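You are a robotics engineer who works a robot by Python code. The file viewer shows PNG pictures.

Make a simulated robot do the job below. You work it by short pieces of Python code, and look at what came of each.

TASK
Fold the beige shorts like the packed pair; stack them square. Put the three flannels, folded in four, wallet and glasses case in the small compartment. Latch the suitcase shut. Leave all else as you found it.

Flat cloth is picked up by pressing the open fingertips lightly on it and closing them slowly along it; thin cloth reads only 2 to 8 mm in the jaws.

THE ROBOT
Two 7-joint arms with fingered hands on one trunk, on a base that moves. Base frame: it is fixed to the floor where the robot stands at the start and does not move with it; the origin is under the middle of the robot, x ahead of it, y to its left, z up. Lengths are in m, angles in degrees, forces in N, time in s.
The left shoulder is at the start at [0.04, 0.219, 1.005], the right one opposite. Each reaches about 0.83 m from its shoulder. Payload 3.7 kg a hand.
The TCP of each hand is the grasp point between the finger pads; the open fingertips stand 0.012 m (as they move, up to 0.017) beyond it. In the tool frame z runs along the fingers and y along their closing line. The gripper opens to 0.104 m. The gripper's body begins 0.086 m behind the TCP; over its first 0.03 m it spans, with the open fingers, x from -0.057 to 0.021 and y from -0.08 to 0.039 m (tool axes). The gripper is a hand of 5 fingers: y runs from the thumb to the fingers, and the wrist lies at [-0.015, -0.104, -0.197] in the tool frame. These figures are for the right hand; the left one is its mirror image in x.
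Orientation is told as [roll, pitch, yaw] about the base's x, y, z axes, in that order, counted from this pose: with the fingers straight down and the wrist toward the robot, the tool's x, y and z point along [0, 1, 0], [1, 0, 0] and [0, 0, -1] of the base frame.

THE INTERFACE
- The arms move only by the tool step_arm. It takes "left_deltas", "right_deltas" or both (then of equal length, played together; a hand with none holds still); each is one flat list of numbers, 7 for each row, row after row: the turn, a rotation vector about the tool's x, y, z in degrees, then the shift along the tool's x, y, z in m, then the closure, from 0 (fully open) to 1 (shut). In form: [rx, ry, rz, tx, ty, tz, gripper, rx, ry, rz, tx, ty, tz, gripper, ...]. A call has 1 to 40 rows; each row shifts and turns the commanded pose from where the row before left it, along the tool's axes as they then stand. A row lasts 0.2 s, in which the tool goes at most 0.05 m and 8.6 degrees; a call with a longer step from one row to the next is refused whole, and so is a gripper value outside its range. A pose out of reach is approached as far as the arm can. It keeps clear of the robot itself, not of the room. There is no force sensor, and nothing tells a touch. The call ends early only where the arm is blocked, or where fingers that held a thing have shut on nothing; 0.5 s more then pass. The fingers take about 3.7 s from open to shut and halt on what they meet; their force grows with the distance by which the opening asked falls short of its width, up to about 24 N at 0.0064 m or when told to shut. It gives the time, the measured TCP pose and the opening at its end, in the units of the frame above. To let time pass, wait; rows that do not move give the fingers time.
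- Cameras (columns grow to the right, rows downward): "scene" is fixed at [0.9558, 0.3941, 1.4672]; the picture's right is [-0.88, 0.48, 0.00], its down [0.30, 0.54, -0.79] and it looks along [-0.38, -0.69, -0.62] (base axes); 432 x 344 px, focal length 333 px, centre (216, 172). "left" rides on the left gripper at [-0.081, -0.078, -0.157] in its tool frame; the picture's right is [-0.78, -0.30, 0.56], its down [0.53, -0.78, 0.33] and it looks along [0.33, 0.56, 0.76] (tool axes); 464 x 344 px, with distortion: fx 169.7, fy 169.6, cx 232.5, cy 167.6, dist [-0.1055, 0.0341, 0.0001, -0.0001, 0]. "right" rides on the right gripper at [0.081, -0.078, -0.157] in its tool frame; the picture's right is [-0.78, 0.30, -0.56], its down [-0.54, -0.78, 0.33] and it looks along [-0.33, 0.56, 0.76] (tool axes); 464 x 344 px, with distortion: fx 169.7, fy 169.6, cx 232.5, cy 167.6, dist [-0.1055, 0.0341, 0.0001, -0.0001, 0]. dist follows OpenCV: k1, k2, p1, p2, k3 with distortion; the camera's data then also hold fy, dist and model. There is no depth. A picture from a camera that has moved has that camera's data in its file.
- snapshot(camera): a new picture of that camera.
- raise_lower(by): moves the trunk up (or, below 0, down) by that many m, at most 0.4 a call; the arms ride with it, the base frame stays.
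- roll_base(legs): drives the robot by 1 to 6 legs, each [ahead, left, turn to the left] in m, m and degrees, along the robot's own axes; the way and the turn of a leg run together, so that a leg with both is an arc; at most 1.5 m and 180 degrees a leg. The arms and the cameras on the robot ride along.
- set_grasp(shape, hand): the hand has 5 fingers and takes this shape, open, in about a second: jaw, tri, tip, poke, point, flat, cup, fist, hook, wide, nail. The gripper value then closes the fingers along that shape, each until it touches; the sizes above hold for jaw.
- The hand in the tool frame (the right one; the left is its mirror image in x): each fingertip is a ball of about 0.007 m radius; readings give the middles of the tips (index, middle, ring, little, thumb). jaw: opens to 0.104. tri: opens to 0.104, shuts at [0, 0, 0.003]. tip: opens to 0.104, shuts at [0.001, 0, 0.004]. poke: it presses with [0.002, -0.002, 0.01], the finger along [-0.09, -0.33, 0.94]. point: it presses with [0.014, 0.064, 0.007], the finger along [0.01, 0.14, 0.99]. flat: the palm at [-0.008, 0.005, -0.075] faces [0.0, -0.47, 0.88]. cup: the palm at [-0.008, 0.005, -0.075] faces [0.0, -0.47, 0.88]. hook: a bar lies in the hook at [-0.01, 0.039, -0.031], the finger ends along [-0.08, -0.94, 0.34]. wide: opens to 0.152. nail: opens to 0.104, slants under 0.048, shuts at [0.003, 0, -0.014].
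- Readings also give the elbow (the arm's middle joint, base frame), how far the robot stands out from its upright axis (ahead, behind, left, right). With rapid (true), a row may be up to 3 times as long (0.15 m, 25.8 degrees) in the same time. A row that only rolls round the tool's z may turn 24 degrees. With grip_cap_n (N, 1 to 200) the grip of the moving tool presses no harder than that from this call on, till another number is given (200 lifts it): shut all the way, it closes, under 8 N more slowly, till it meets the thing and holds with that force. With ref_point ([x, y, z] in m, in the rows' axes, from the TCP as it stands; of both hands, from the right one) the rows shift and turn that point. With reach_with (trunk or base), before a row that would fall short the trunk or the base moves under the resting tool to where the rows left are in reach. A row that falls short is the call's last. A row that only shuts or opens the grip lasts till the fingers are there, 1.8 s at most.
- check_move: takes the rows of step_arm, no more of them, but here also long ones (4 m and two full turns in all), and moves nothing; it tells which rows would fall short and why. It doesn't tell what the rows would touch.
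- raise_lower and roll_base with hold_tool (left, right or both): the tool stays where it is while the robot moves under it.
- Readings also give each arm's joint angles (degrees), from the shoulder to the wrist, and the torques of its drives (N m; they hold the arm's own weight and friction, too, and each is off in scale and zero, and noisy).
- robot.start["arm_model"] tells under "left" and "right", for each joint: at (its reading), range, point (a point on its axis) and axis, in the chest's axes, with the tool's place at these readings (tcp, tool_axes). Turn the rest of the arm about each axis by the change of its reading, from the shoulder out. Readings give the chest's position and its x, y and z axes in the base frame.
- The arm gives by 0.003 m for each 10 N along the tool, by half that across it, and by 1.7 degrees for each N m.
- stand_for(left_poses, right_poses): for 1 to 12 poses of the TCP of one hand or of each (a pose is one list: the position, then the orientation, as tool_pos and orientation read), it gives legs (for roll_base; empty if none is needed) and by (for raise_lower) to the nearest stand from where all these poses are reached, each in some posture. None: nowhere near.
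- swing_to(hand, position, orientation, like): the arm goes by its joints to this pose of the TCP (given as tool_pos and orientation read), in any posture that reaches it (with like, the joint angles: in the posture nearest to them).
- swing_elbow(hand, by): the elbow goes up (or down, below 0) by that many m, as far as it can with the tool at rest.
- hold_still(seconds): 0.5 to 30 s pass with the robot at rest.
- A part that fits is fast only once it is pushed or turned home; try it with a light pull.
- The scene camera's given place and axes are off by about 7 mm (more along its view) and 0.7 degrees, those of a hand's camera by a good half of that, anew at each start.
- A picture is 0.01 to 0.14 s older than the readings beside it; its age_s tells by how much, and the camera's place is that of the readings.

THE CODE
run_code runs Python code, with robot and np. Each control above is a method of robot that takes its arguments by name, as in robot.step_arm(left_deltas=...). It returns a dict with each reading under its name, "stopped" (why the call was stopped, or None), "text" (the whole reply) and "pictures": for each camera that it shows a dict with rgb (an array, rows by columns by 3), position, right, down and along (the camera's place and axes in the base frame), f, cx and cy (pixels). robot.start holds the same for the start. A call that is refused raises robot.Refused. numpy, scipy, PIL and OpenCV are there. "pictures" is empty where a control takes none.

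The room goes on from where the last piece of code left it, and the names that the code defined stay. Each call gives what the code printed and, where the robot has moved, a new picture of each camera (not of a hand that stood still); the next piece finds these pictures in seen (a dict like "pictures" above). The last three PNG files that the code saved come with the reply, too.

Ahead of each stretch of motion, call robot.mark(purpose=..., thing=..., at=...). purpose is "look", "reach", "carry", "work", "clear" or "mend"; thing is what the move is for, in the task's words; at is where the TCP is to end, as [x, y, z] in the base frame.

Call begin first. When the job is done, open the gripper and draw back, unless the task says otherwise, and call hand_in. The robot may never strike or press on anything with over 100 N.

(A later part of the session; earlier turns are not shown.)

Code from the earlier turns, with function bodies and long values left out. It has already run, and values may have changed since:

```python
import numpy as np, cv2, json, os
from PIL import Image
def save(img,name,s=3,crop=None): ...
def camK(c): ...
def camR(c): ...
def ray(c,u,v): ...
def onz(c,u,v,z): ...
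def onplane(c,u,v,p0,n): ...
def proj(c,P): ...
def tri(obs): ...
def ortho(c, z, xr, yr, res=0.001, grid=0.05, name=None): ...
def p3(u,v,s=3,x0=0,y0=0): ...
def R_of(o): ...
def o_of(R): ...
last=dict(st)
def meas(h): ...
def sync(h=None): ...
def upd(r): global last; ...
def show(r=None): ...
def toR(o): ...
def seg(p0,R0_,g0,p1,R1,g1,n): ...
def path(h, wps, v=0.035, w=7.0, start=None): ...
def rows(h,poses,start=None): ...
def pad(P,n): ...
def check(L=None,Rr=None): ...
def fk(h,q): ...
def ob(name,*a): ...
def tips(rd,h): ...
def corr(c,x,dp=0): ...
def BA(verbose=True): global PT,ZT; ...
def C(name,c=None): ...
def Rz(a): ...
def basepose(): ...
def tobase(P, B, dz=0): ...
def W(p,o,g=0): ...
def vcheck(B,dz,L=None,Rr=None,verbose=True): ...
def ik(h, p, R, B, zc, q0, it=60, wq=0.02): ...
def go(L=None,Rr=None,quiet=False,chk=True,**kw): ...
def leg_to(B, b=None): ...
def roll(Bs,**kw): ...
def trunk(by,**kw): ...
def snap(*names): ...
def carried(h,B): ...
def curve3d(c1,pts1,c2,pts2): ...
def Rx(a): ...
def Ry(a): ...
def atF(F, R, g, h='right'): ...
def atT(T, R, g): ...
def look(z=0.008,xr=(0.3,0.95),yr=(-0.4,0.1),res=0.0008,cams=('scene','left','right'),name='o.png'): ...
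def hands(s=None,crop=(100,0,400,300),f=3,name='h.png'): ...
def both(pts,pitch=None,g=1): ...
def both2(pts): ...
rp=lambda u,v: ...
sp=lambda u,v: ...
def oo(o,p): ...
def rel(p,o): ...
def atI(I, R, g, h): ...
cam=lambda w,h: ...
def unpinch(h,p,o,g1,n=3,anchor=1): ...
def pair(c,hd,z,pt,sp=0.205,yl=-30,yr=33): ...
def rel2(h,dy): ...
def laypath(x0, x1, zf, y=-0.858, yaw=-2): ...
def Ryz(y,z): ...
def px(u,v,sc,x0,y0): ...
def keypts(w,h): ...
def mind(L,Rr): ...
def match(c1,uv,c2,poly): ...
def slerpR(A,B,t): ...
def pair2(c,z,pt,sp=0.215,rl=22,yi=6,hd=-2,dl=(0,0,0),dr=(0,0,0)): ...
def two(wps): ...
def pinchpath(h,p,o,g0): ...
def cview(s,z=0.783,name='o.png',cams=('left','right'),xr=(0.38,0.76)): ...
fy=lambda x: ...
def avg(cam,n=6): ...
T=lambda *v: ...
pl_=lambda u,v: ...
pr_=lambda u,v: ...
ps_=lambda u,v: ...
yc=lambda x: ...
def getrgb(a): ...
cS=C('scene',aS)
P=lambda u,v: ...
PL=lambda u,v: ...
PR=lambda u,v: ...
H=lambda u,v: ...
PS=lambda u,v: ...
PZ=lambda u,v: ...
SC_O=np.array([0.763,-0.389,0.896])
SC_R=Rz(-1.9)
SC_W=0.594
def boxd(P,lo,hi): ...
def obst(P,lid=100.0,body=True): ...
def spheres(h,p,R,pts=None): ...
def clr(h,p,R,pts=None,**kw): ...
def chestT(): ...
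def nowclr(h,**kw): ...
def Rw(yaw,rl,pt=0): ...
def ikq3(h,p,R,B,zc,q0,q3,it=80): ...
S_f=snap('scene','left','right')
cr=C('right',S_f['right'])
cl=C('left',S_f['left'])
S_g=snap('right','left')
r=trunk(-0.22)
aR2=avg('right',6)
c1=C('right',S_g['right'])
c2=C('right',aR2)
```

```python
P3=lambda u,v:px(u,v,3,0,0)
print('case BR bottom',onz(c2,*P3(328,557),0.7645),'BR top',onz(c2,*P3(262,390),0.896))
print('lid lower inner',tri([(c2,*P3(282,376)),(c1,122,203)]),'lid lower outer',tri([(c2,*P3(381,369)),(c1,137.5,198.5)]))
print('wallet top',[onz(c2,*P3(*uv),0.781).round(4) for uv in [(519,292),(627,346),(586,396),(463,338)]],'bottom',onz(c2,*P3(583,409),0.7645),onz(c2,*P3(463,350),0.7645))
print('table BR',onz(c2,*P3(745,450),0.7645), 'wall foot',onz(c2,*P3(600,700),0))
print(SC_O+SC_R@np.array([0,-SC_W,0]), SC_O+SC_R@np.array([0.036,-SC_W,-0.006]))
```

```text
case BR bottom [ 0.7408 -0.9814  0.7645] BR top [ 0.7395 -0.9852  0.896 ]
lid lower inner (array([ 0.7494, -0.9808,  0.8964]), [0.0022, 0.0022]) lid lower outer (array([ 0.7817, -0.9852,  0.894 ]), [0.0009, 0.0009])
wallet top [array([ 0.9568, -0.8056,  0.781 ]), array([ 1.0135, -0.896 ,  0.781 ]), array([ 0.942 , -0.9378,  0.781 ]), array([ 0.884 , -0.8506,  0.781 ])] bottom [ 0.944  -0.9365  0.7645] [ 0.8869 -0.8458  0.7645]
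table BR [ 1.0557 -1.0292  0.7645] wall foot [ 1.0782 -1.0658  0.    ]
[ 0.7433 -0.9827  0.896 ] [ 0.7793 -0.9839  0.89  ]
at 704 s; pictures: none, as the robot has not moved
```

```python
WAL=np.array([0.949,-0.8725,0.778]); vdir=np.array([0.545,-0.839,0]); udir=np.array([0.839,0.545,0])
pg=WAL+0.008*vdir; Rg=Rw(33,16,-3)
wps=[((0.905,-1.08,0.865),Rw(35,16,-5),0,4),((0.952,-1.005,0.83),Rw(36,17,-3),0,4),((0.958,-0.935,0.818),Rw(35,17,-3),0,3),((pg[0],pg[1],0.815),Rg,0,3)]
Rr=path('right',wps)
B=basepose(); zc=last['chest position'][2]; q=last['right_joint angles']
for p,R,g in Rr[1::2]+[(pg,Rg,0)]:
    q,e,pts=ikq3('right',p,R,(0.1436,-1.2149,B[2]),zc,q,-80); c=clr('right',p,R,pts); print(p.round(3),round(e,4),q.round(0),c['lid'],c['wall'])
t=check(None,Rr+path('right',[(pg,Rg,0,2)],start=Rr[-1]))
```

```text
[ 0.866 -1.109  0.883] 0.0 [ 85. 128. -80.  96.  96. -50.  19.] (0.123, 'cam') (0.151, 'palm')
[ 0.905 -1.08   0.865] 0.0 [ 78. 119. -80.  84. 103. -46.  14.] (0.093, 'cam') (0.111, 'palm')
[ 0.928 -1.042  0.847] 0.0 [ 76. 110. -80.  74. 105. -45.  11.] (0.063, 'cam') (0.087, 'palm')
[ 0.952 -1.005  0.83 ] 0.0 [ 75. 101. -80.  62. 107. -46.   6.] (0.047, 'cam') (0.063, 'palm')
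[ 0.956 -0.958  0.822] 0.0 [ 77.  93. -80.  57. 103. -46.  10.] (0.034, 'cam') (0.061, 'palm')
[ 0.956 -0.916  0.817] 0.0 [ 79.  87. -80.  53.  97. -46.  14.] (0.033, 'cam') (0.063, 'palm')
[ 0.953 -0.879  0.815] 0.0 [ 80.  81. -80.  49.  92. -47.  19.] (0.027, 'fore') (0.069, 'palm')
[ 0.953 -0.879  0.778] 0.0 [ 74.  80. -80.  48.  96. -41.  18.] (0.031, 'fore') (0.069, 'palm')
every row is in reach
right fingertips at the last pose, as now bent (base frame): [[0.999, -0.842, 0.779], [1.009, -0.856, 0.773], [1.018, -0.871, 0.772], [1.025, -0.889, 0.785], [0.903, -0.911, 0.773]]
at 704 s; pictures: scene
```

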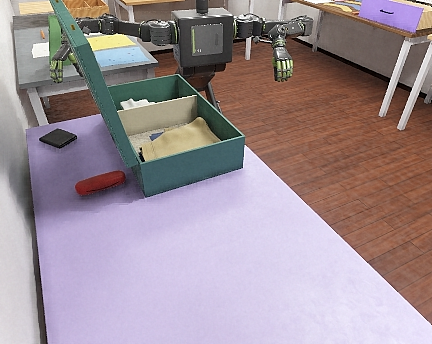

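```python
go(None,Rr)
print(nowclr('right'))
aR3=avg('right',4); c3=C('right',aR3); sS=snap('scene')['scene']
def tips(h):
    p,R=meas(h); return np.array([p+R@np.array(t) for t in last[h+'_fingertips']])
def ortho_m(c,z,xr,yr,res,marks):
    im=ortho(c,z,xr,yr,res)
    for m in marks: cv2.circle(im,(int((yr[1]-m[1])/res),int((xr[1]-m[0])/res)),int(0.007/res),(255,60,60),1)
    return im
Image.fromarray(np.hstack([ortho_m(c,0.781,(0.84,1.07),(-1.0,-0.77),0.0004,tips('right')) for c in (c3,c2)])).save('o_218.png')
save(aR3['rgb'],'z_218.png',3); save(sS['rgb'],'sc_218.png',7,(0,20,170,190))
```

```text
t 707.5 stopped: None
left [-0.0028 -0.7409  0.8795] [0.1, -19.9, 66.1] w 0.0564 q [85.7, 79.2, -79.5, 139.4, 48.2, -58.3, 58.9] elb [-0.353, -1.0009, 1.0041]
right [ 0.9538 -0.8788  0.8135] [16.1, -2.6, 32.0] w 0.0987 q [86.7, 80.9, -88.3, 49.6, 93.3, -46.3, 20.2] elb [0.6842, -1.2019, 1.0031]
base [0.1417, -1.2167, 79.6] chest [0.1444, -1.2136, 1.0057] [-0.243, 0.228]
right err [ 0.0004  0.0004 -0.0015] tips [[0.0077, 0.0595, 0.0034], [-0.0103, 0.0591, 0.0037], [-0.0277, 0.0594, 0.0], [-0.0431, 0.0556, -0.0177], [-0.0002, -0.0601, 0.0012]] tq [9.14, 1.31, 4.88, -0.14, -0.12, 0.94, 0.04]
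{'lid': (0.026, 'fore'), 'wall': (0.068, 'palm'), 'body': (0.107, 'fore'), 'z': (0.85, 'thumbbase')}
at 707 s; pictures: scene, right, o_218.png, z_218.png, sc_218.png
```

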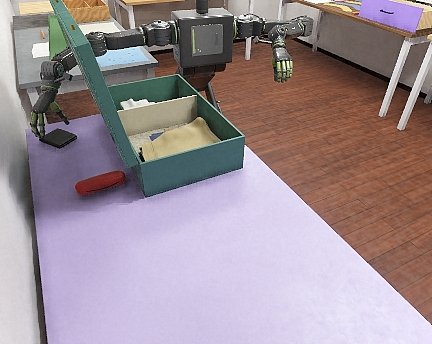

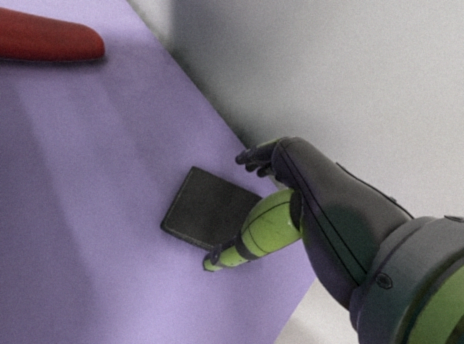

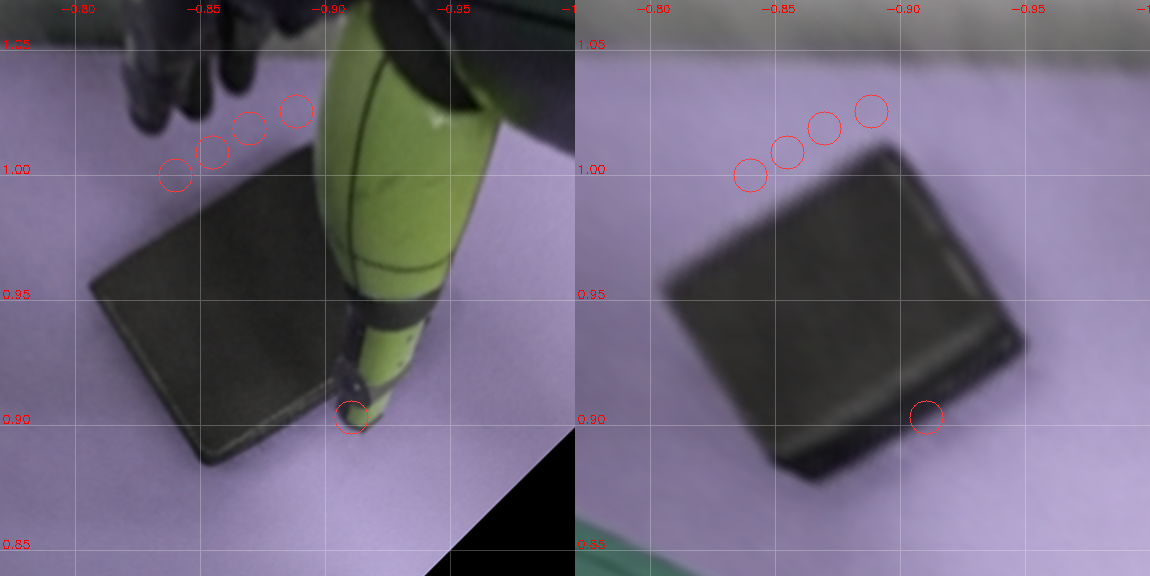

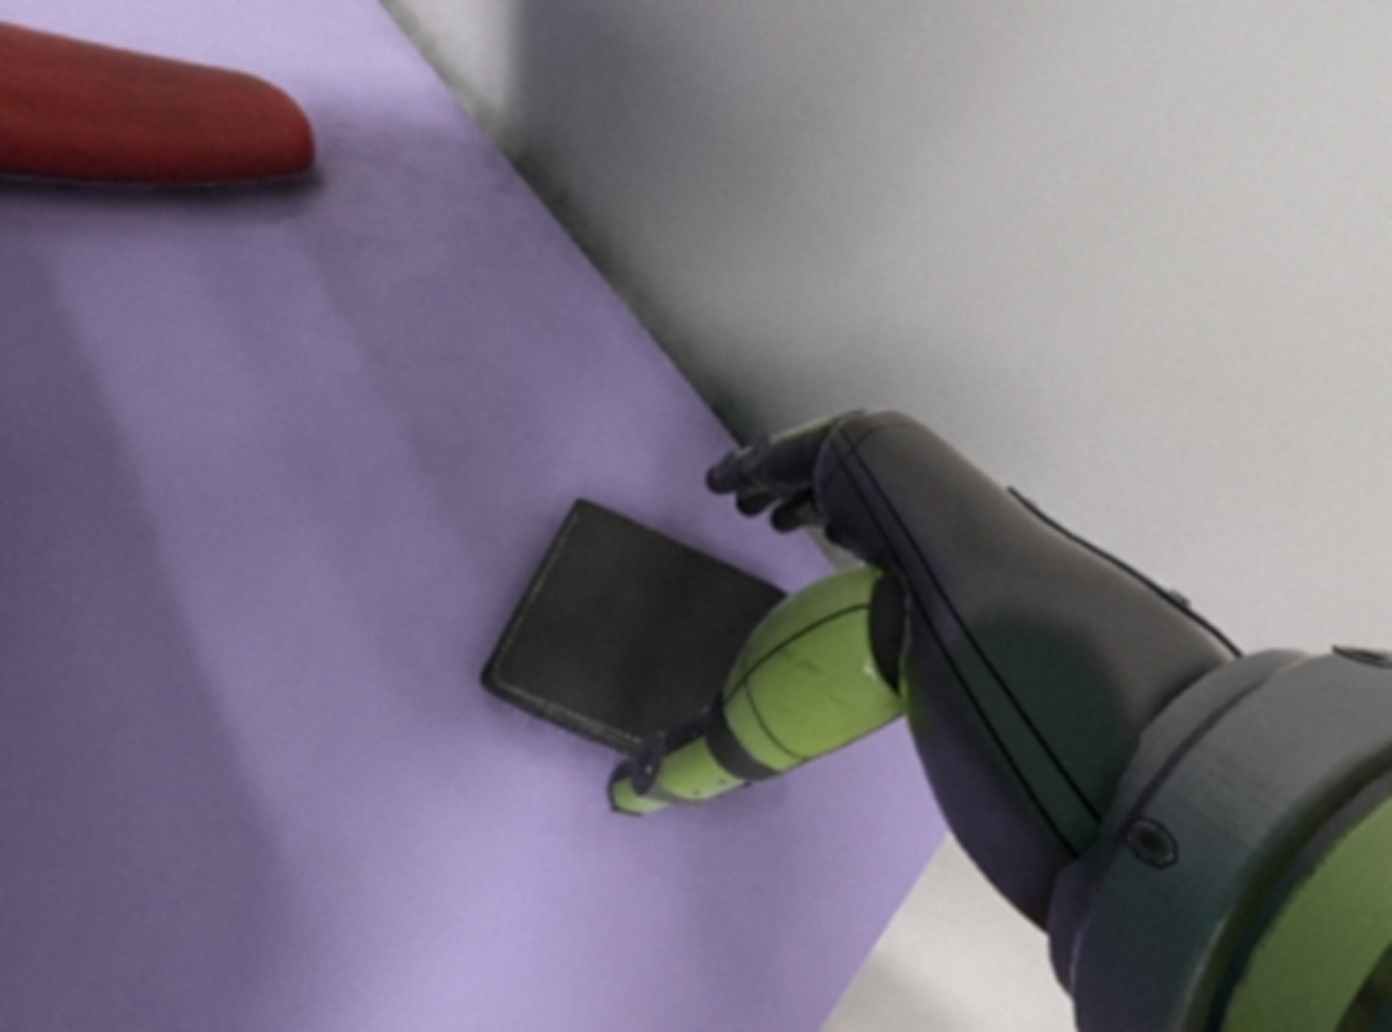

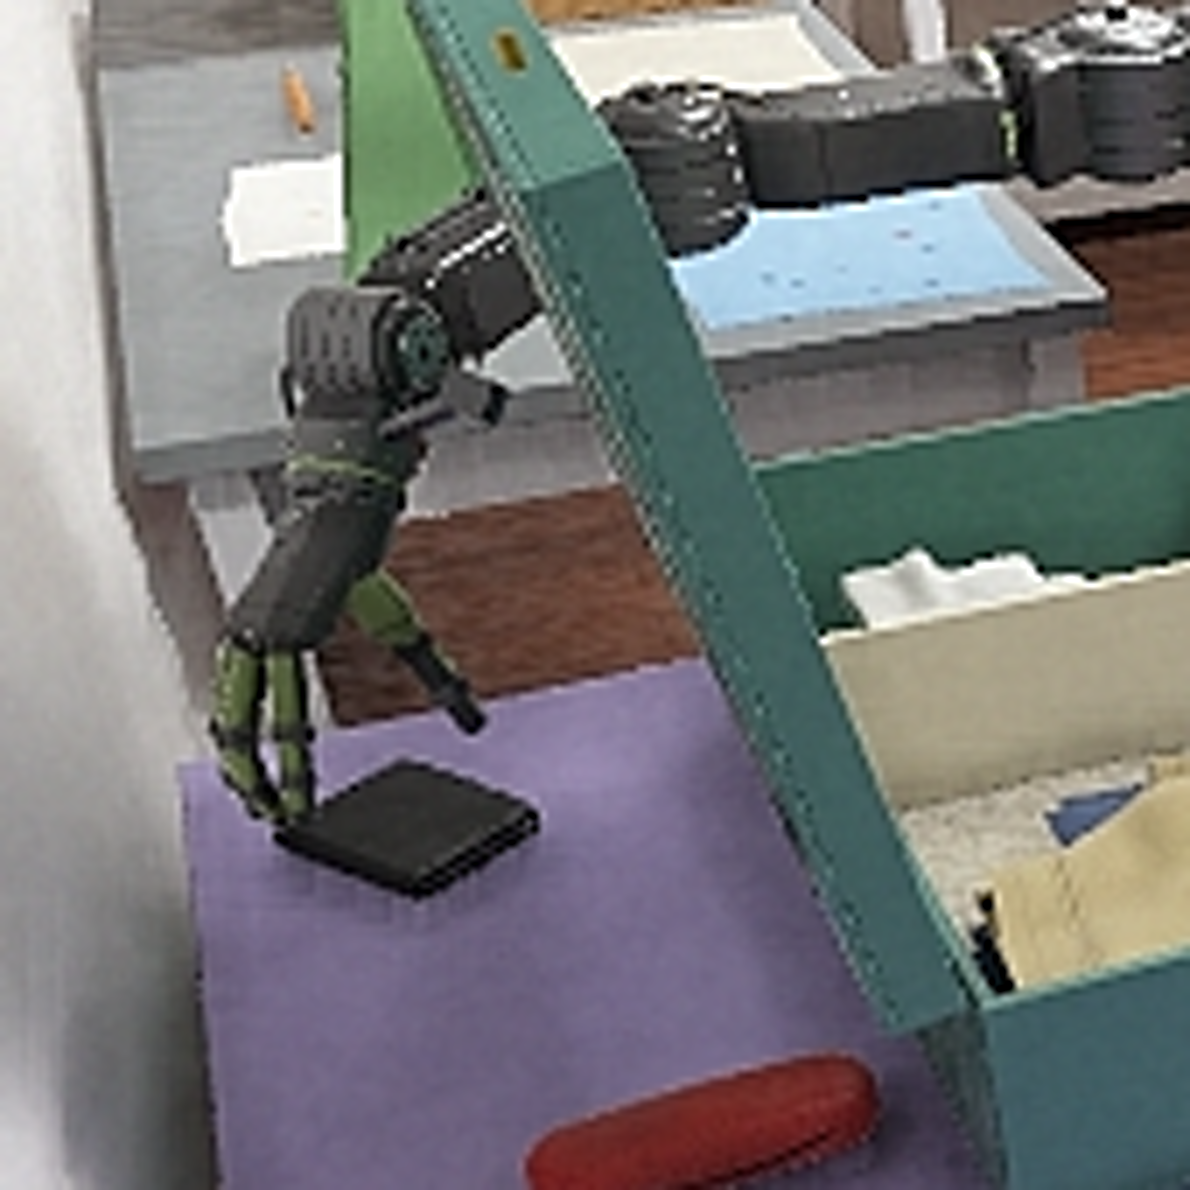

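```python
pg=np.array([0.9535,-0.879,0.779])
go(None,path('right',[((pg[0],pg[1],0.79),Rg,0,2),(pg,Rg,0.03,2),(pg,Rg,0.2,1),(pg,Rg,0.45,1),(pg,Rg,0.45,1)]),grip_cap_n=14)
aR4=snap('right','scene'); save(aR4['right']['rgb'],'z_219.png',4,(130,100,340,300)); save(aR4['scene']['rgb'],'sc_219.png',10,(20,90,110,170))
```

```text
t 710.1 stopped: None
left [-0.003  -0.7407  0.8795] [0.1, -19.9, 66.2] w 0.0564 q [85.7, 79.2, -79.5, 139.4, 48.2, -58.3, 58.9] elb [-0.353, -1.0009, 1.0041]
right [ 0.9536 -0.879   0.7788] [16.1, -2.6, 32.0] w 0.0865 q [81.0, 80.2, -89.1, 48.7, 97.6, -40.8, 19.0] elb [0.6829, -1.1991, 0.9949]
base [0.1417, -1.2167, 79.6] chest [0.1444, -1.2135, 1.0057] [-0.243, 0.228]
right err [ 0.0001  0.     -0.0002] tips [[0.0057, 0.0504, 0.0042], [-0.0111, 0.0503, 0.0035], [-0.0279, 0.0503, -0.0003], [-0.0429, 0.0497, -0.0162], [0.0009, -0.0492, 0.0031]] tq [9.02, 2.2, 4.66, -0.33, -0.14, 0.88, -0.02]
at 710 s; pictures: scene, right, z_219.png, sc_219.png
```

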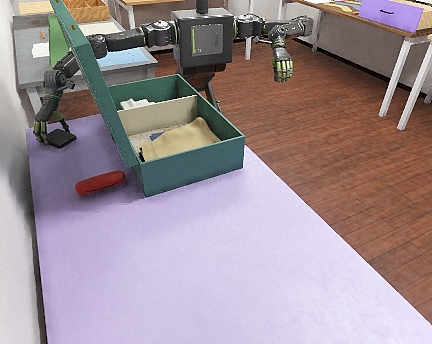

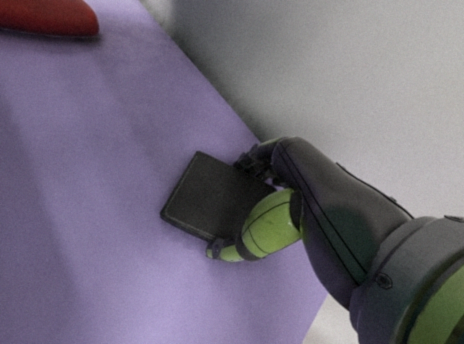

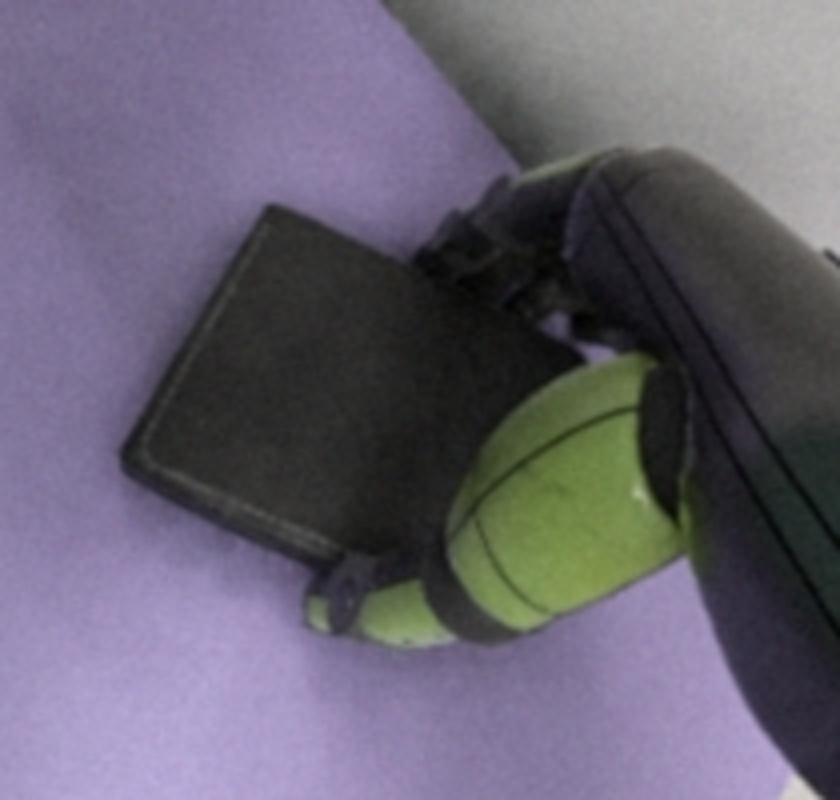

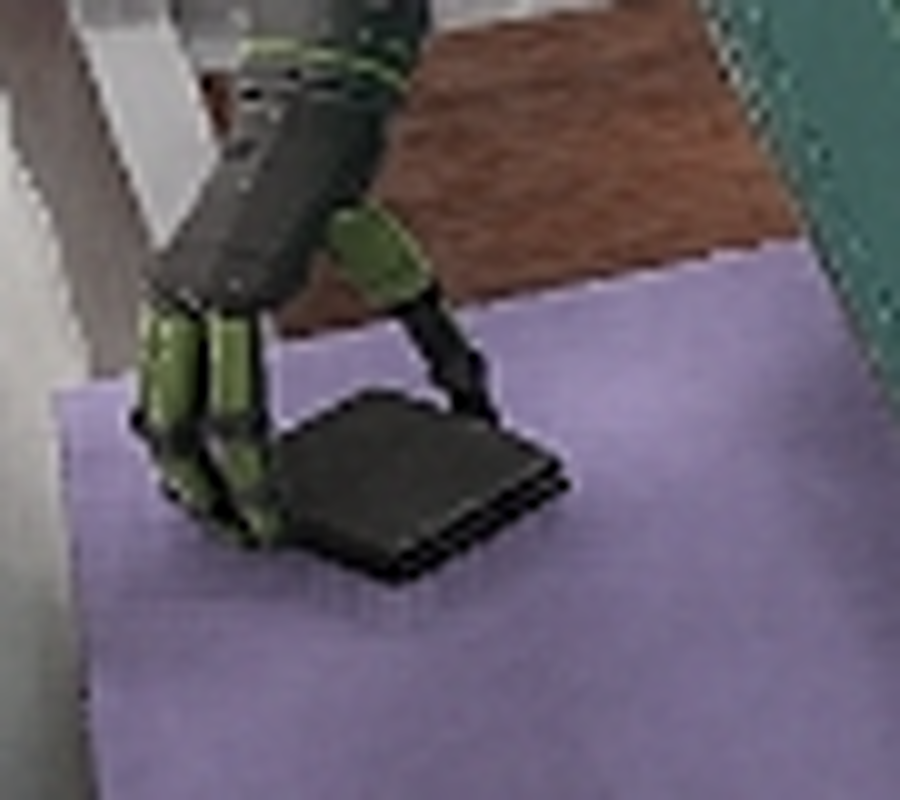

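```python
robot.mark(purpose='carry',thing='wallet',at=[0.612,-0.866,0.845])
w1=[((0.9535,-0.880,0.787),Rg,0.45,2),((0.955,-0.89,0.803),Rg,0.45,2),((0.958,-0.955,0.812),Rw(35,16,-3),0.45,3)]
w2=[((0.952,-1.025,0.83),Rw(37,16,-3),0.45,3),((0.89,-1.095,0.88),Rw(43,15,-3),0.45,3),((0.79,-1.105,0.935),Rw(55,12,-3),0.45,4),((0.69,-1.05,0.96),Rw(72,9,-3),0.45,4),((0.628,-0.95,0.955),Rw(84,7,-3),0.45,4),((0.612,-0.868,0.925),Rw(88,6,-3),0.45,3)]
Rr=path('right',w1+w2); n1=7
q=last['right_joint angles']
for p,R,g in Rr[1::2]+[(np.array([0.612,-0.866,0.84]),Rw(88,6,-3),0)]:
    q,e,pts=ikq3('right',p,R,(0.1444,-1.2135,79.6),1.0057,q,-85); c=clr('right',p,R,pts,body=False)
    wc=np.array([p+R@np.array([sx*0.054+0.008,sy*0.043,0.012]) for sx in(-1,0,1) for sy in(-1,0,1)]+[p+R@np.array([0,sy*0.065,-0.03]) for sy in (-1,1)]); o=obst(wc,body=False)
    print(p.round(3),round(e,4),q.round(0),c['lid'],c['body'],'wallet',o['lid'].min().round(3),o['body'].min().round(3),pts[3].round(2))
t=check(None,Rr)
```

```text
[ 0.954 -0.88   0.787] 0.0 [ 79.  81. -85.  49.  96. -42.  19.] (0.031, 'fore') (0.094, 'fore') wallet 0.141 0.136 [ 0.68 -1.2   1.  ]
[ 0.955 -0.89   0.803] 0.0 [ 81.  83. -85.  51.  95. -44.  19.] (0.031, 'cam') (0.108, 'fore') wallet 0.132 0.137 [ 0.68 -1.21  1.  ]
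[ 0.957 -0.933  0.809] 0.0 [ 81.  90. -85.  56.  99. -44.  14.] (0.034, 'cam') (0.125, 'cam') wallet 0.13 0.14 [ 0.68 -1.25  1.01]
[ 0.956 -0.978  0.818] 0.0 [ 81.  96. -85.  60. 103. -46.   9.] (0.036, 'cam') (0.131, 'cam') wallet 0.125 0.14 [ 0.68 -1.29  1.01]
[ 0.952 -1.025  0.83 ] 0.0 [ 82. 103. -85.  64. 106. -48.   4.] (0.06, 'cam') (0.148, 'cam') wallet 0.117 0.138 [ 0.66 -1.32  1.02]
[ 0.911 -1.072  0.863] 0.0 [ 95. 114. -85.  77.  98. -59.   4.] (0.091, 'cam') (0.173, 'thumbbase') wallet 0.09 0.116 [ 0.64 -1.38  1.  ]
[ 0.865 -1.098  0.894] 0.0 [117. 120. -85.  87.  87. -77.   4.] (0.122, 'cam') (0.173, 'thumbbase') wallet 0.077 0.104 [ 0.62 -1.39  0.95]
[ 0.815 -1.102  0.921] 0.0 [134. 121. -85.  97.  82. -94.   4.] (0.096, 'palm') (0.166, 'palm') wallet 0.043 0.074 [ 0.62 -1.37  0.91]
[ 0.765 -1.091  0.941] 0.0 [ 139.  120.  -85.  105.   84. -102.    6.] (0.075, 'palm') (0.151, 'palm') wallet 0.04 0.062 [ 0.63 -1.36  0.9 ]
[ 0.715 -1.064  0.954] 0.0 [ 137.  118.  -85.  112.   91. -101.    9.] (0.053, 'palm') (0.14, 'palm') wallet 0.026 0.062 [ 0.63 -1.35  0.91]
[ 0.674 -1.025  0.959] 0.0 [131. 114. -85. 116.  96. -94.  12.] (0.032, 'palm') (0.129, 'palm') wallet 0.024 0.048 [ 0.64 -1.35  0.94]
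[ 0.644 -0.975  0.956] 0.0 [122. 107. -85. 118.  97. -85.  14.] (0.053, 'palm') (0.106, 'thumbbase') wallet 0.058 0.042 [ 0.66 -1.33  0.97]
[ 0.623 -0.923  0.945] 0.0 [114.  99. -85. 116.  96. -77.  16.] (0.076, 'palm') (0.086, 'thumbbase') wallet 0.081 0.03 [ 0.67 -1.3   1.  ]
[ 0.612 -0.868  0.925] 0.0 [106.  91. -85. 112.  93. -69.  16.] (0.086, 'palm') (0.081, 'thumbbase') wallet 0.091 0.059 [ 0.68 -1.26  1.01]
[ 0.612 -0.866  0.84 ] 0.0 [ 89.  94. -85. 115.  87. -54.  16.] (0.072, 'palm') (0.034, 'thumbbase') wallet 0.115 0.036 [ 0.68 -1.27  1.01]
every row is in reach
right fingertips at the last pose, as now bent (base frame): [[0.608, -0.817, 0.923], [0.624, -0.817, 0.922], [0.641, -0.818, 0.924], [0.658, -0.821, 0.938], [0.608, -0.917, 0.919]]
at 710 s; pictures: scene
```

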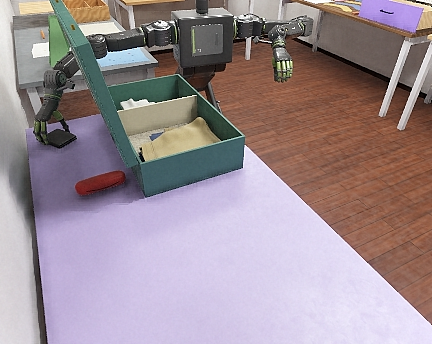

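```python
go(None,path('right',w1))
a=snap('right','scene'); save(a['right']['rgb'],'z_220.png',4,(130,100,340,300)); save(a['scene']['rgb'],'sc_220.png',10,(20,80,110,170))
```

```text
t 712.0 stopped: None
left [-0.0031 -0.7411  0.8797] [0.1, -20.0, 66.2] w 0.0564 q [85.7, 79.3, -79.5, 139.4, 48.2, -58.3, 58.8] elb [-0.354, -1.0009, 1.004]
right [ 0.9579 -0.9556  0.8117] [15.9, -2.8, 34.2] w 0.0851 q [82.1, 92.8, -85.7, 58.0, 100.2, -45.3, 12.0] elb [0.6791, -1.267, 1.0071]
base [0.1417, -1.2167, 79.6] chest [0.1445, -1.214, 1.0057] [-0.243, 0.228]
right err [-0.0001 -0.0006 -0.0003] tips [[0.0061, 0.0499, 0.0036], [-0.0111, 0.0503, 0.0035], [-0.0281, 0.0501, -0.0007], [-0.0413, 0.0502, -0.0157], [0.0001, -0.0487, 0.0025]] tq [6.07, 2.15, 5.95, -0.27, 0.07, 0.9, 0.01]
at 712 s; pictures: scene, right, z_220.png, sc_220.png
```

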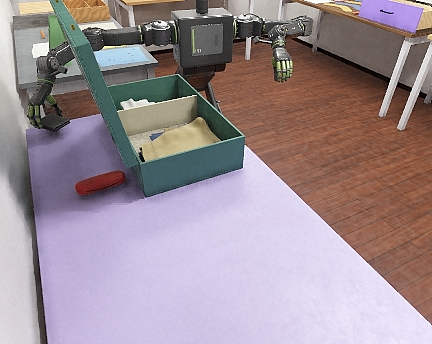

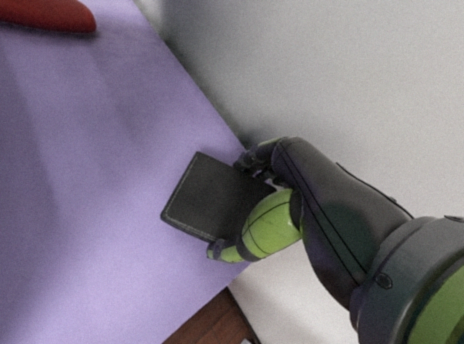

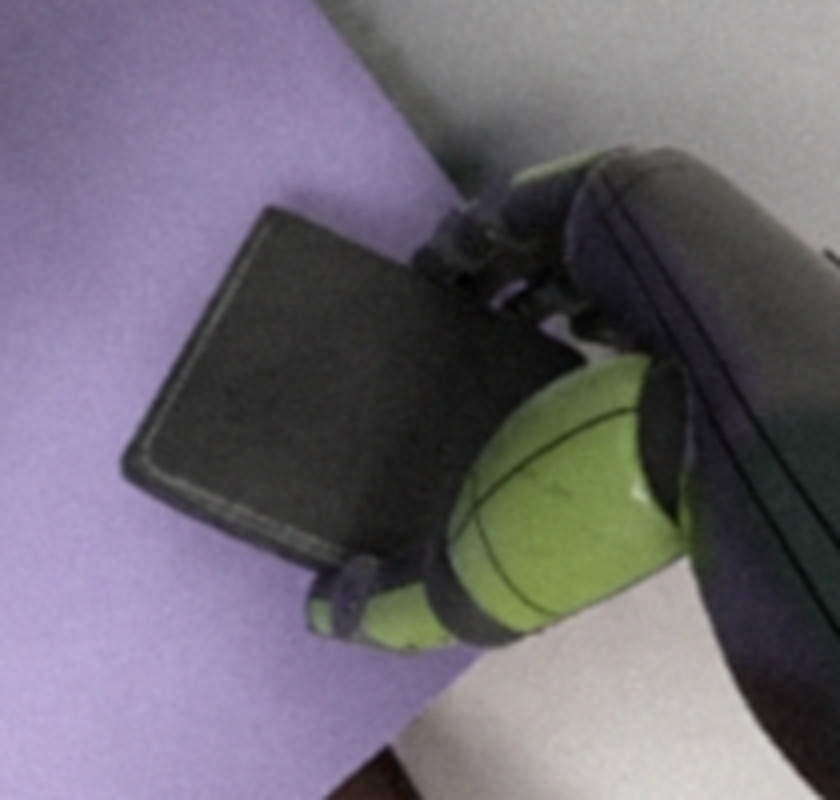

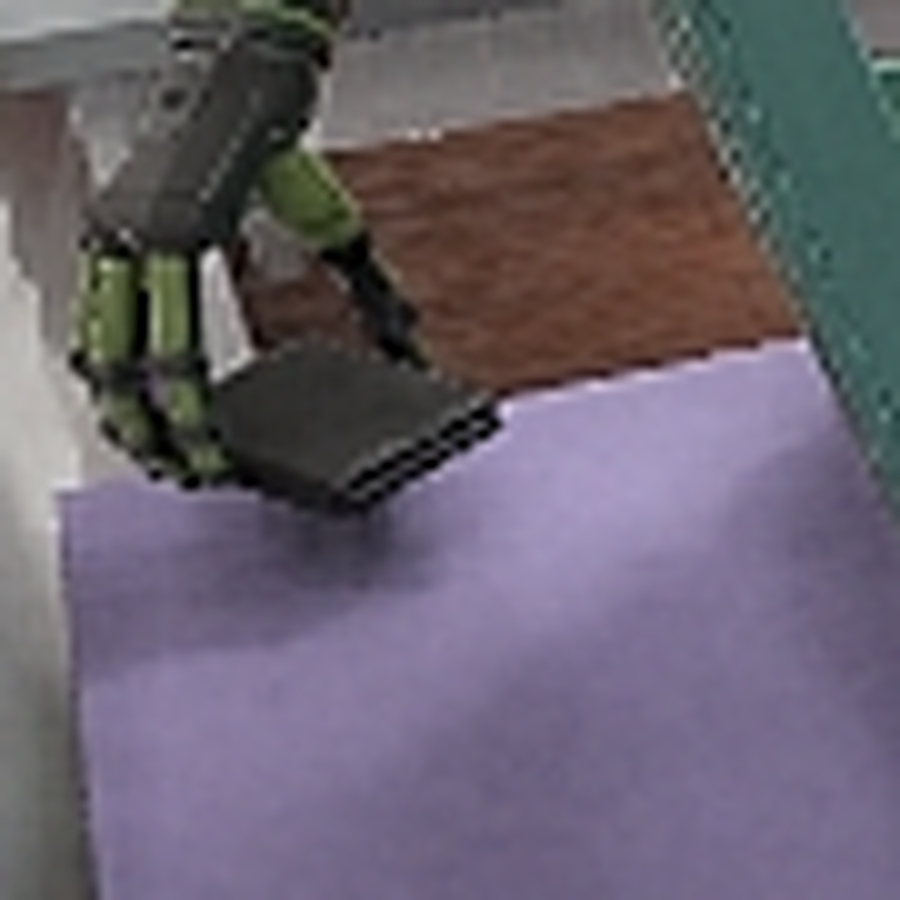

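```python
w2=[((0.952,-1.025,0.83),Rw(37,16,-3),0.45,3),((0.89,-1.10,0.88),Rw(43,15,-3),0.45,3),((0.785,-1.118,0.935),Rw(55,12,-3),0.45,4),((0.678,-1.065,0.96),Rw(72,9,-3),0.45,4),((0.618,-0.96,0.96),Rw(84,7,-3),0.45,4),((0.612,-0.868,0.925),Rw(88,6,-3),0.45,3)]
go(None,path('right',w2))
print(nowclr('right',body=False))
aR5=avg('right',4); c5=C('right',aR5)
save(aR5['rgb'],'z_221.png',3)
Image.fromarray(ortho_m(c5,0.83,(0.42,0.76),(-0.99,-0.74),0.0004,tips('right'))).save('o_221.png')
```

```text
t 716.7 stopped: None
left [-0.0034 -0.7401  0.8791] [0.1, -19.9, 66.2] w 0.0564 q [85.7, 79.2, -79.5, 139.4, 48.1, -58.3, 58.9] elb [-0.3531, -1.001, 1.0041]
right [ 0.6114 -0.8667  0.9239] [6.0, -2.9, 87.4] w 0.0851 q [70.6, 90.5, -49.7, 111.9, 93.1, -69.3, 16.9] elb [0.6811, -1.2558, 1.0151]
base [0.1417, -1.2167, 79.6] chest [0.1437, -1.2134, 1.0059] [-0.243, 0.228]
right err [-0.0006  0.0013 -0.0011] tips [[0.0061, 0.0499, 0.0036], [-0.0111, 0.0503, 0.0035], [-0.0262, 0.0501, -0.0004], [-0.0435, 0.0494, -0.0153], [0.0001, -0.0487, 0.0025]] tq [7.38, 4.54, 6.33, -0.4, -0.26, 1.06, 0.06]
{'lid': (0.087, 'palm'), 'wall': (0.341, 'upper'), 'body': (0.081, 'thumbbase'), 'z': (0.949, 'upper')}
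at 717 s; pictures: scene, right, z_221.png, o_221.png
```

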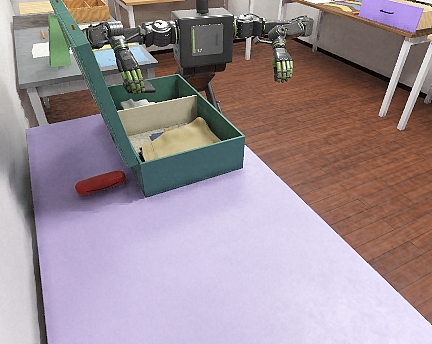

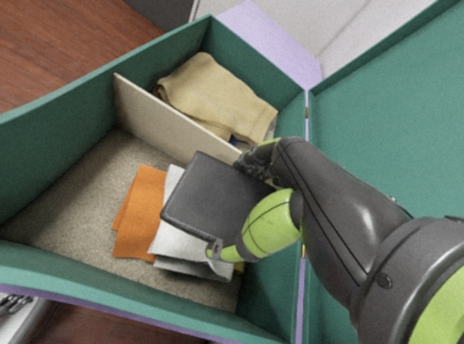

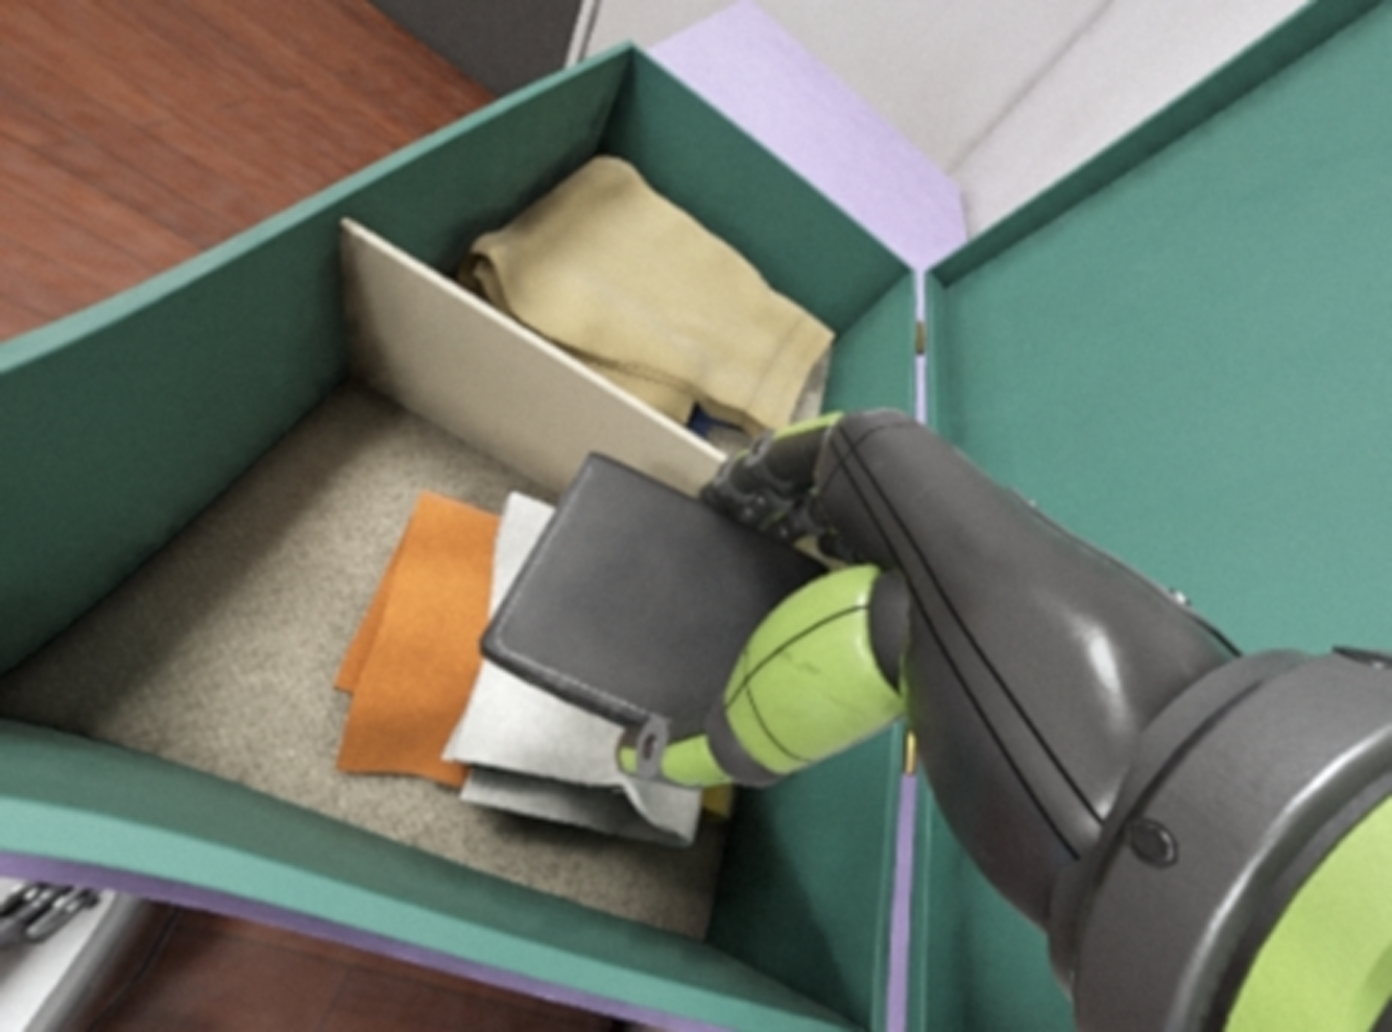

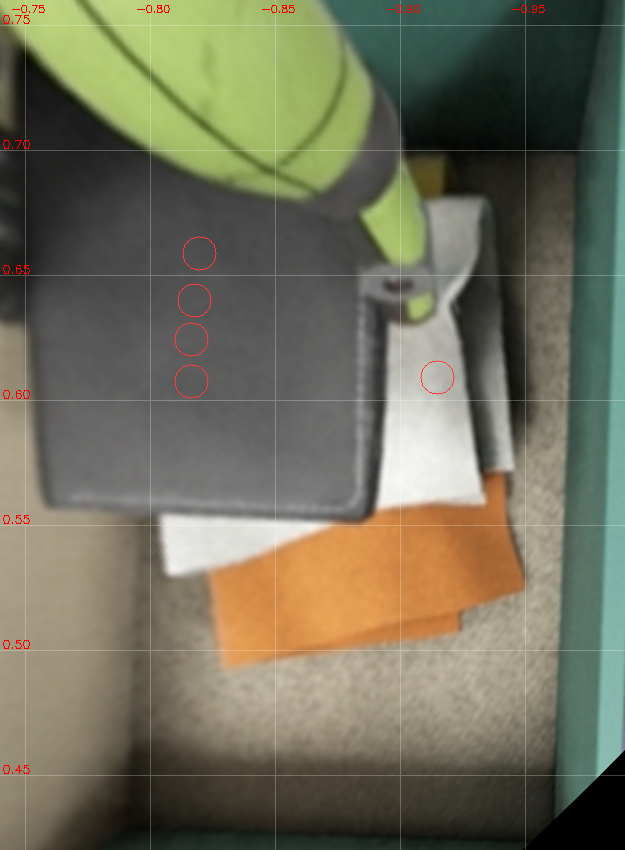

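```python
Rp=Rw(91,8,-3)
go(None,path('right',[((0.617,-0.869,0.865),Rp,0.45,3),((0.617,-0.869,0.836),Rp,0.45,3)]))
print(nowclr('right',body=False))
a=snap('right','scene'); save(a['right']['rgb'],'z_222.png',4,(60,100,340,320)); save(a['scene']['rgb'],'sc_222.png',10,(90,50,210,150))
```

```text
t 718.3 stopped: None
left [-0.0036 -0.7406  0.8795] [0.1, -20.0, 66.2] w 0.0564 q [85.7, 79.2, -79.5, 139.4, 48.1, -58.3, 58.9] elb [-0.3531, -1.001, 1.0041]
right [ 0.6166 -0.8682  0.8365] [7.9, -3.2, 90.6] w 0.0838 q [60.9, 94.9, -59.3, 112.2, 95.2, -49.8, 8.4] elb [0.6771, -1.2761, 1.0202]
base [0.1417, -1.2167, 79.6] chest [0.1436, -1.2135, 1.0059] [-0.243, 0.228]
right err [-0.0004  0.0008  0.0005] tips [[0.0061, 0.0499, 0.0036], [-0.0111, 0.0503, 0.0035], [-0.0288, 0.0502, 0.0018], [-0.0422, 0.0495, -0.0148], [0.0001, -0.0487, 0.0025]] tq [5.69, 5.73, 5.31, 0.25, 0.0, 0.61, 0.03]
{'lid': (0.059, 'fore'), 'wall': (0.344, 'upper'), 'body': (0.032, 'thumbbase'), 'z': (0.874, 'thumbbase')}
at 718 s; pictures: scene, right, z_222.png, sc_222.png
```

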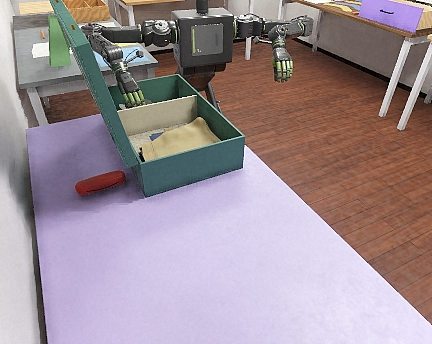

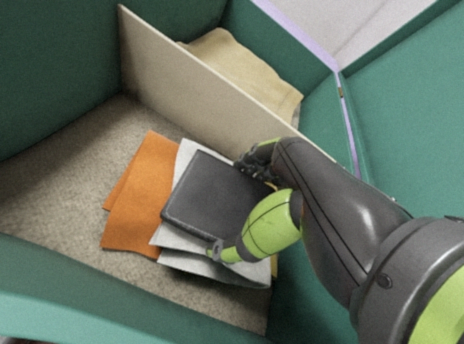

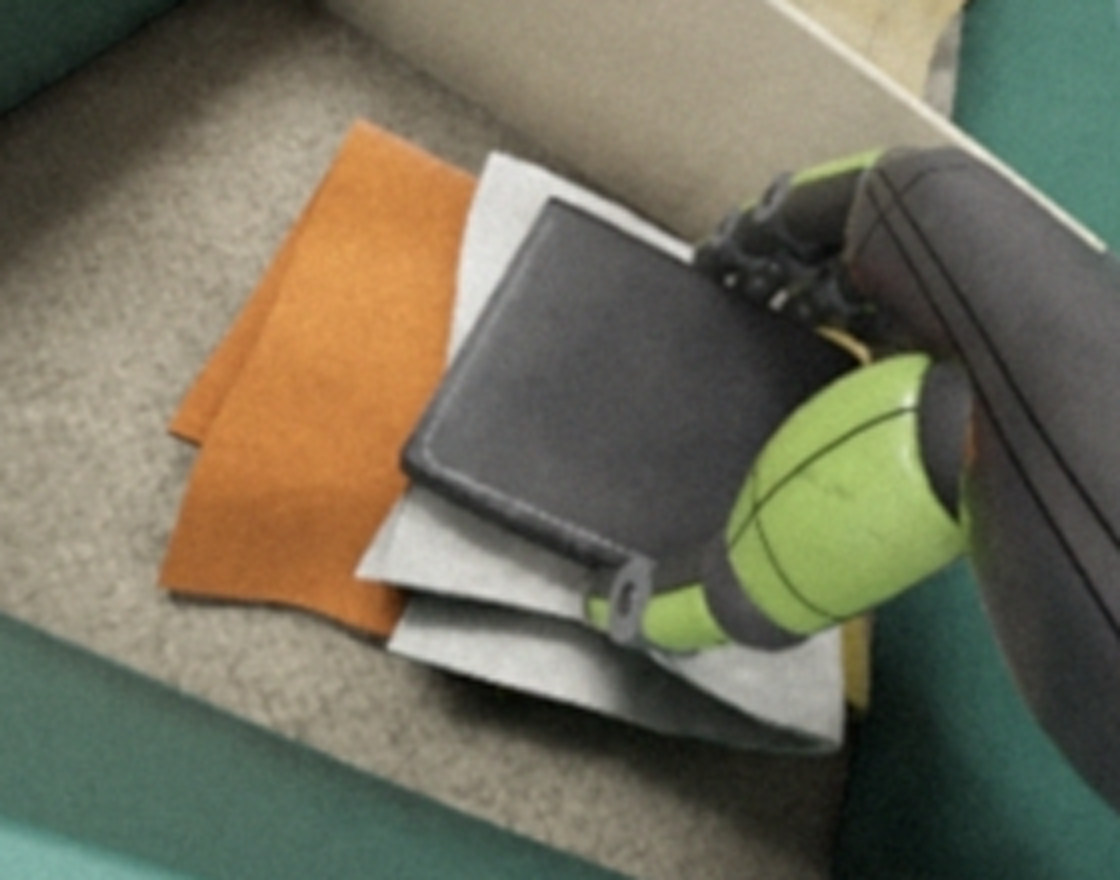

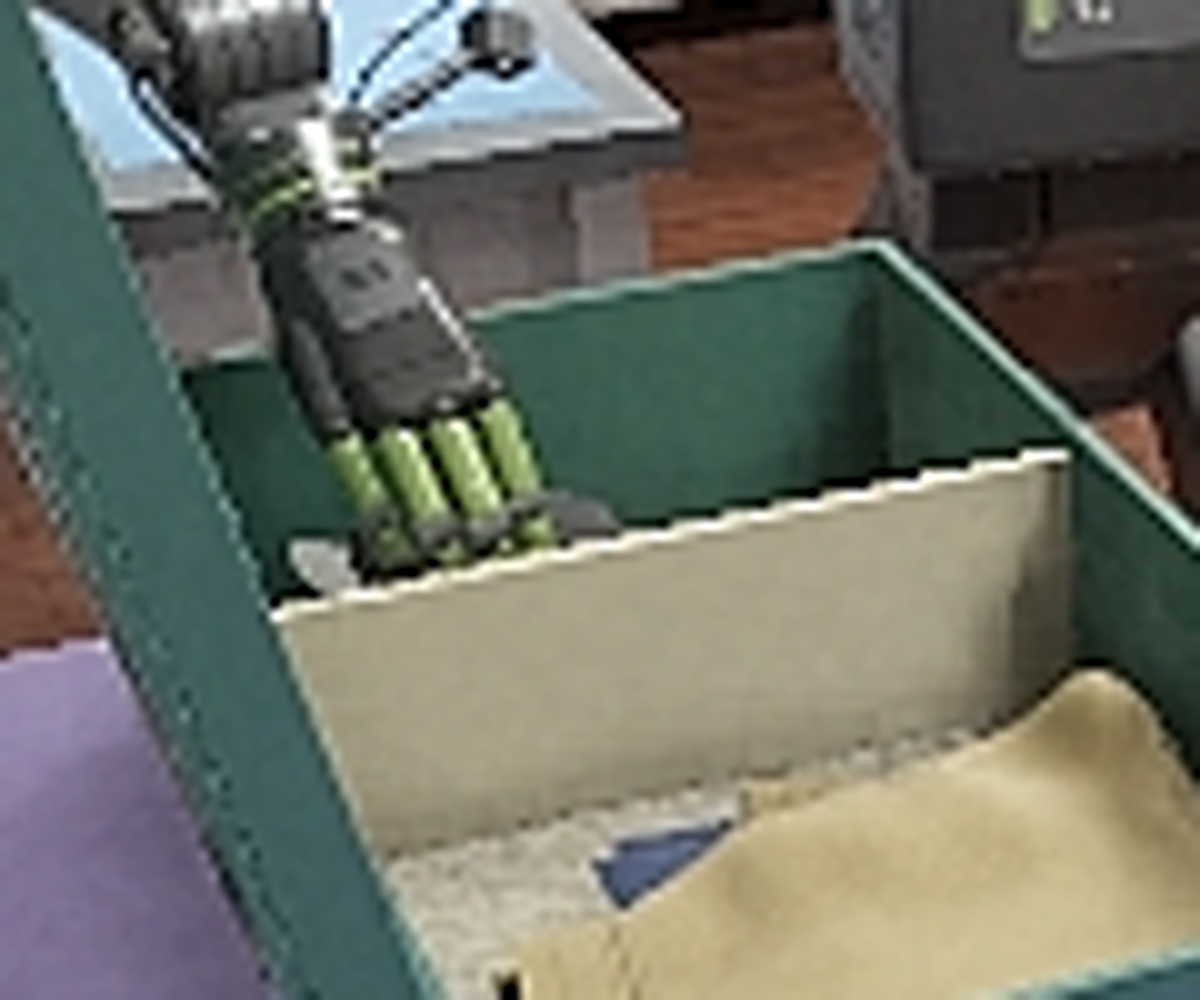

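```python
GC=np.array([0.866,-0.517,0.783])
qL0=[80,80,-88,50,95,-45,15]
for B,zc in [((0.17,-0.17,-75),1.2),((0.17,-0.17,-75),1.12),((0.17,-0.25,-75),1.12),((0.17,-0.25,-75),1.05),((0.17,-0.30,-75),1.12),((0.17,-0.30,-60),1.12)]:
    for yaw,rl,pt,dx in [(-92,-20,0,0.025),(-98,-20,0,0.025),(-96,-16,-6,0.025)]:
        R=Rw(yaw,rl,pt); p=GC+[dx,0,0]
        q,e,pts=ikq3('left',p,R,B,zc,qL0,-85); c=clr('left',p,R,pts)
        S,N=spheres('left',p,R,pts); d=obst(S[:,:3])['lid']-S[:,3]; N=np.array(N)
        print(B,zc,yaw,rl,pt,round(e,4),q.round(0),{k:round(float(d[N==k].min()),3) for k in ('fore','wrist','cam')},c['wall'])
print(Rw(-92,-20,0)[:,2])
```

```text
(0.17, -0.17, -75) 1.2 -92 -20 0 0.0774 [ 59.  48. -85.   3. 153. -72. -74.] {'fore': -0.01, 'wrist': 0.045, 'cam': 0.035} (0.092, 'cuff')
(0.17, -0.17, -75) 1.2 -98 -20 0 0.0907 [ 60.  48. -85.   3. 151. -76. -78.] {'fore': -0.013, 'wrist': 0.041, 'cam': 0.044} (0.082, 'cuff')
(0.17, -0.17, -75) 1.2 -96 -16 -6 0.066 [ 58.  49. -85.   5. 158. -69. -82.] {'fore': -0.0, 'wrist': 0.049, 'cam': 0.029} (0.1, 'cuff')
(0.17, -0.17, -75) 1.12 -92 -20 0 0.0521 [ 69.  50. -85.   3. 144. -78. -69.] {'fore': -0.011, 'wrist': 0.065, 'cam': 0.035} (0.092, 'cuff')
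(0.17, -0.17, -75) 1.12 -98 -20 0 0.0661 [ 69.  50. -85.   3. 143. -82. -73.] {'fore': -0.014, 'wrist': 0.061, 'cam': 0.044} (0.082, 'cuff')
(0.17, -0.17, -75) 1.12 -96 -16 -6 0.0397 [ 67.  52. -85.   6. 150. -74. -76.] {'fore': 0.001, 'wrist': 0.071, 'cam': 0.029} (0.1, 'cuff')
(0.17, -0.25, -75) 1.12 -92 -20 0 0.0236 [ 63.  63. -85.  18. 148. -76. -70.] {'fore': -0.013, 'wrist': 0.088, 'cam': 0.035} (0.092, 'cuff')
(0.17, -0.25, -75) 1.12 -98 -20 0 0.0343 [ 65.  57. -85.   5. 146. -85. -77.] {'fore': -0.03, 'wrist': 0.086, 'cam': 0.044} (0.082, 'cuff')
(0.17, -0.25, -75) 1.12 -96 -16 -6 0.0134 [ 61.  64. -85.  18. 154. -75. -78.] {'fore': -0.003, 'wrist': 0.091, 'cam': 0.029} (0.1, 'cuff')
(0.17, -0.25, -75) 1.05 -92 -20 0 0.0069 [ 74.  63. -85.  13. 139. -84. -66.] {'fore': -0.016, 'wrist': 0.102, 'cam': 0.035} (0.091, 'fore')
(0.17, -0.25, -75) 1.05 -98 -20 0 0.0197 [ 75.  59. -85.   6. 138. -91. -73.] {'fore': -0.032, 'wrist': 0.099, 'cam': 0.044} (0.082, 'cuff')
(0.17, -0.25, -75) 1.05 -96 -16 -6 0.0 [ 72.  68. -85.  22. 145. -79. -71.] {'fore': 0.005, 'wrist': 0.103, 'cam': 0.029} (0.093, 'fore')
(0.17, -0.3, -75) 1.12 -92 -20 0 0.0084 [ 60.  66. -85.  15. 151. -80. -75.] {'fore': -0.029, 'wrist': 0.101, 'cam': 0.035} (0.092, 'cuff')
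(0.17, -0.3, -75) 1.12 -98 -20 0 0.0224 [ 60.  67. -85.  18. 150. -82. -78.] {'fore': -0.029, 'wrist': 0.096, 'cam': 0.044} (0.082, 'cuff')
(0.17, -0.3, -75) 1.12 -96 -16 -6 0.0 [ 57.  67. -85.  16. 158. -79. -83.] {'fore': -0.017, 'wrist': 0.103, 'cam': 0.029} (0.093, 'fore')
(0.17, -0.3, -60) 1.12 -92 -20 0 0.036 [ 71.  44. -85.   6. 139. -81. -73.] {'fore': -0.026, 'wrist': 0.079, 'cam': 0.035} (0.092, 'cuff')
(0.17, -0.3, -60) 1.12 -98 -20 0 0.0494 [ 72.  43. -85.   5. 138. -85. -77.] {'fore': -0.032, 'wrist': 0.074, 'cam': 0.044} (0.082, 'cuff')
(0.17, -0.3, -60) 1.12 -96 -16 -6 0.0285 [ 69.  50. -85.  18. 144. -75. -77.] {'fore': -0.003, 'wrist': 0.078, 'cam': 0.029} (0.1, 'cuff')
[-0.3418  0.0119 -0.9397]
at 718 s; pictures: none, as the robot has not moved
```

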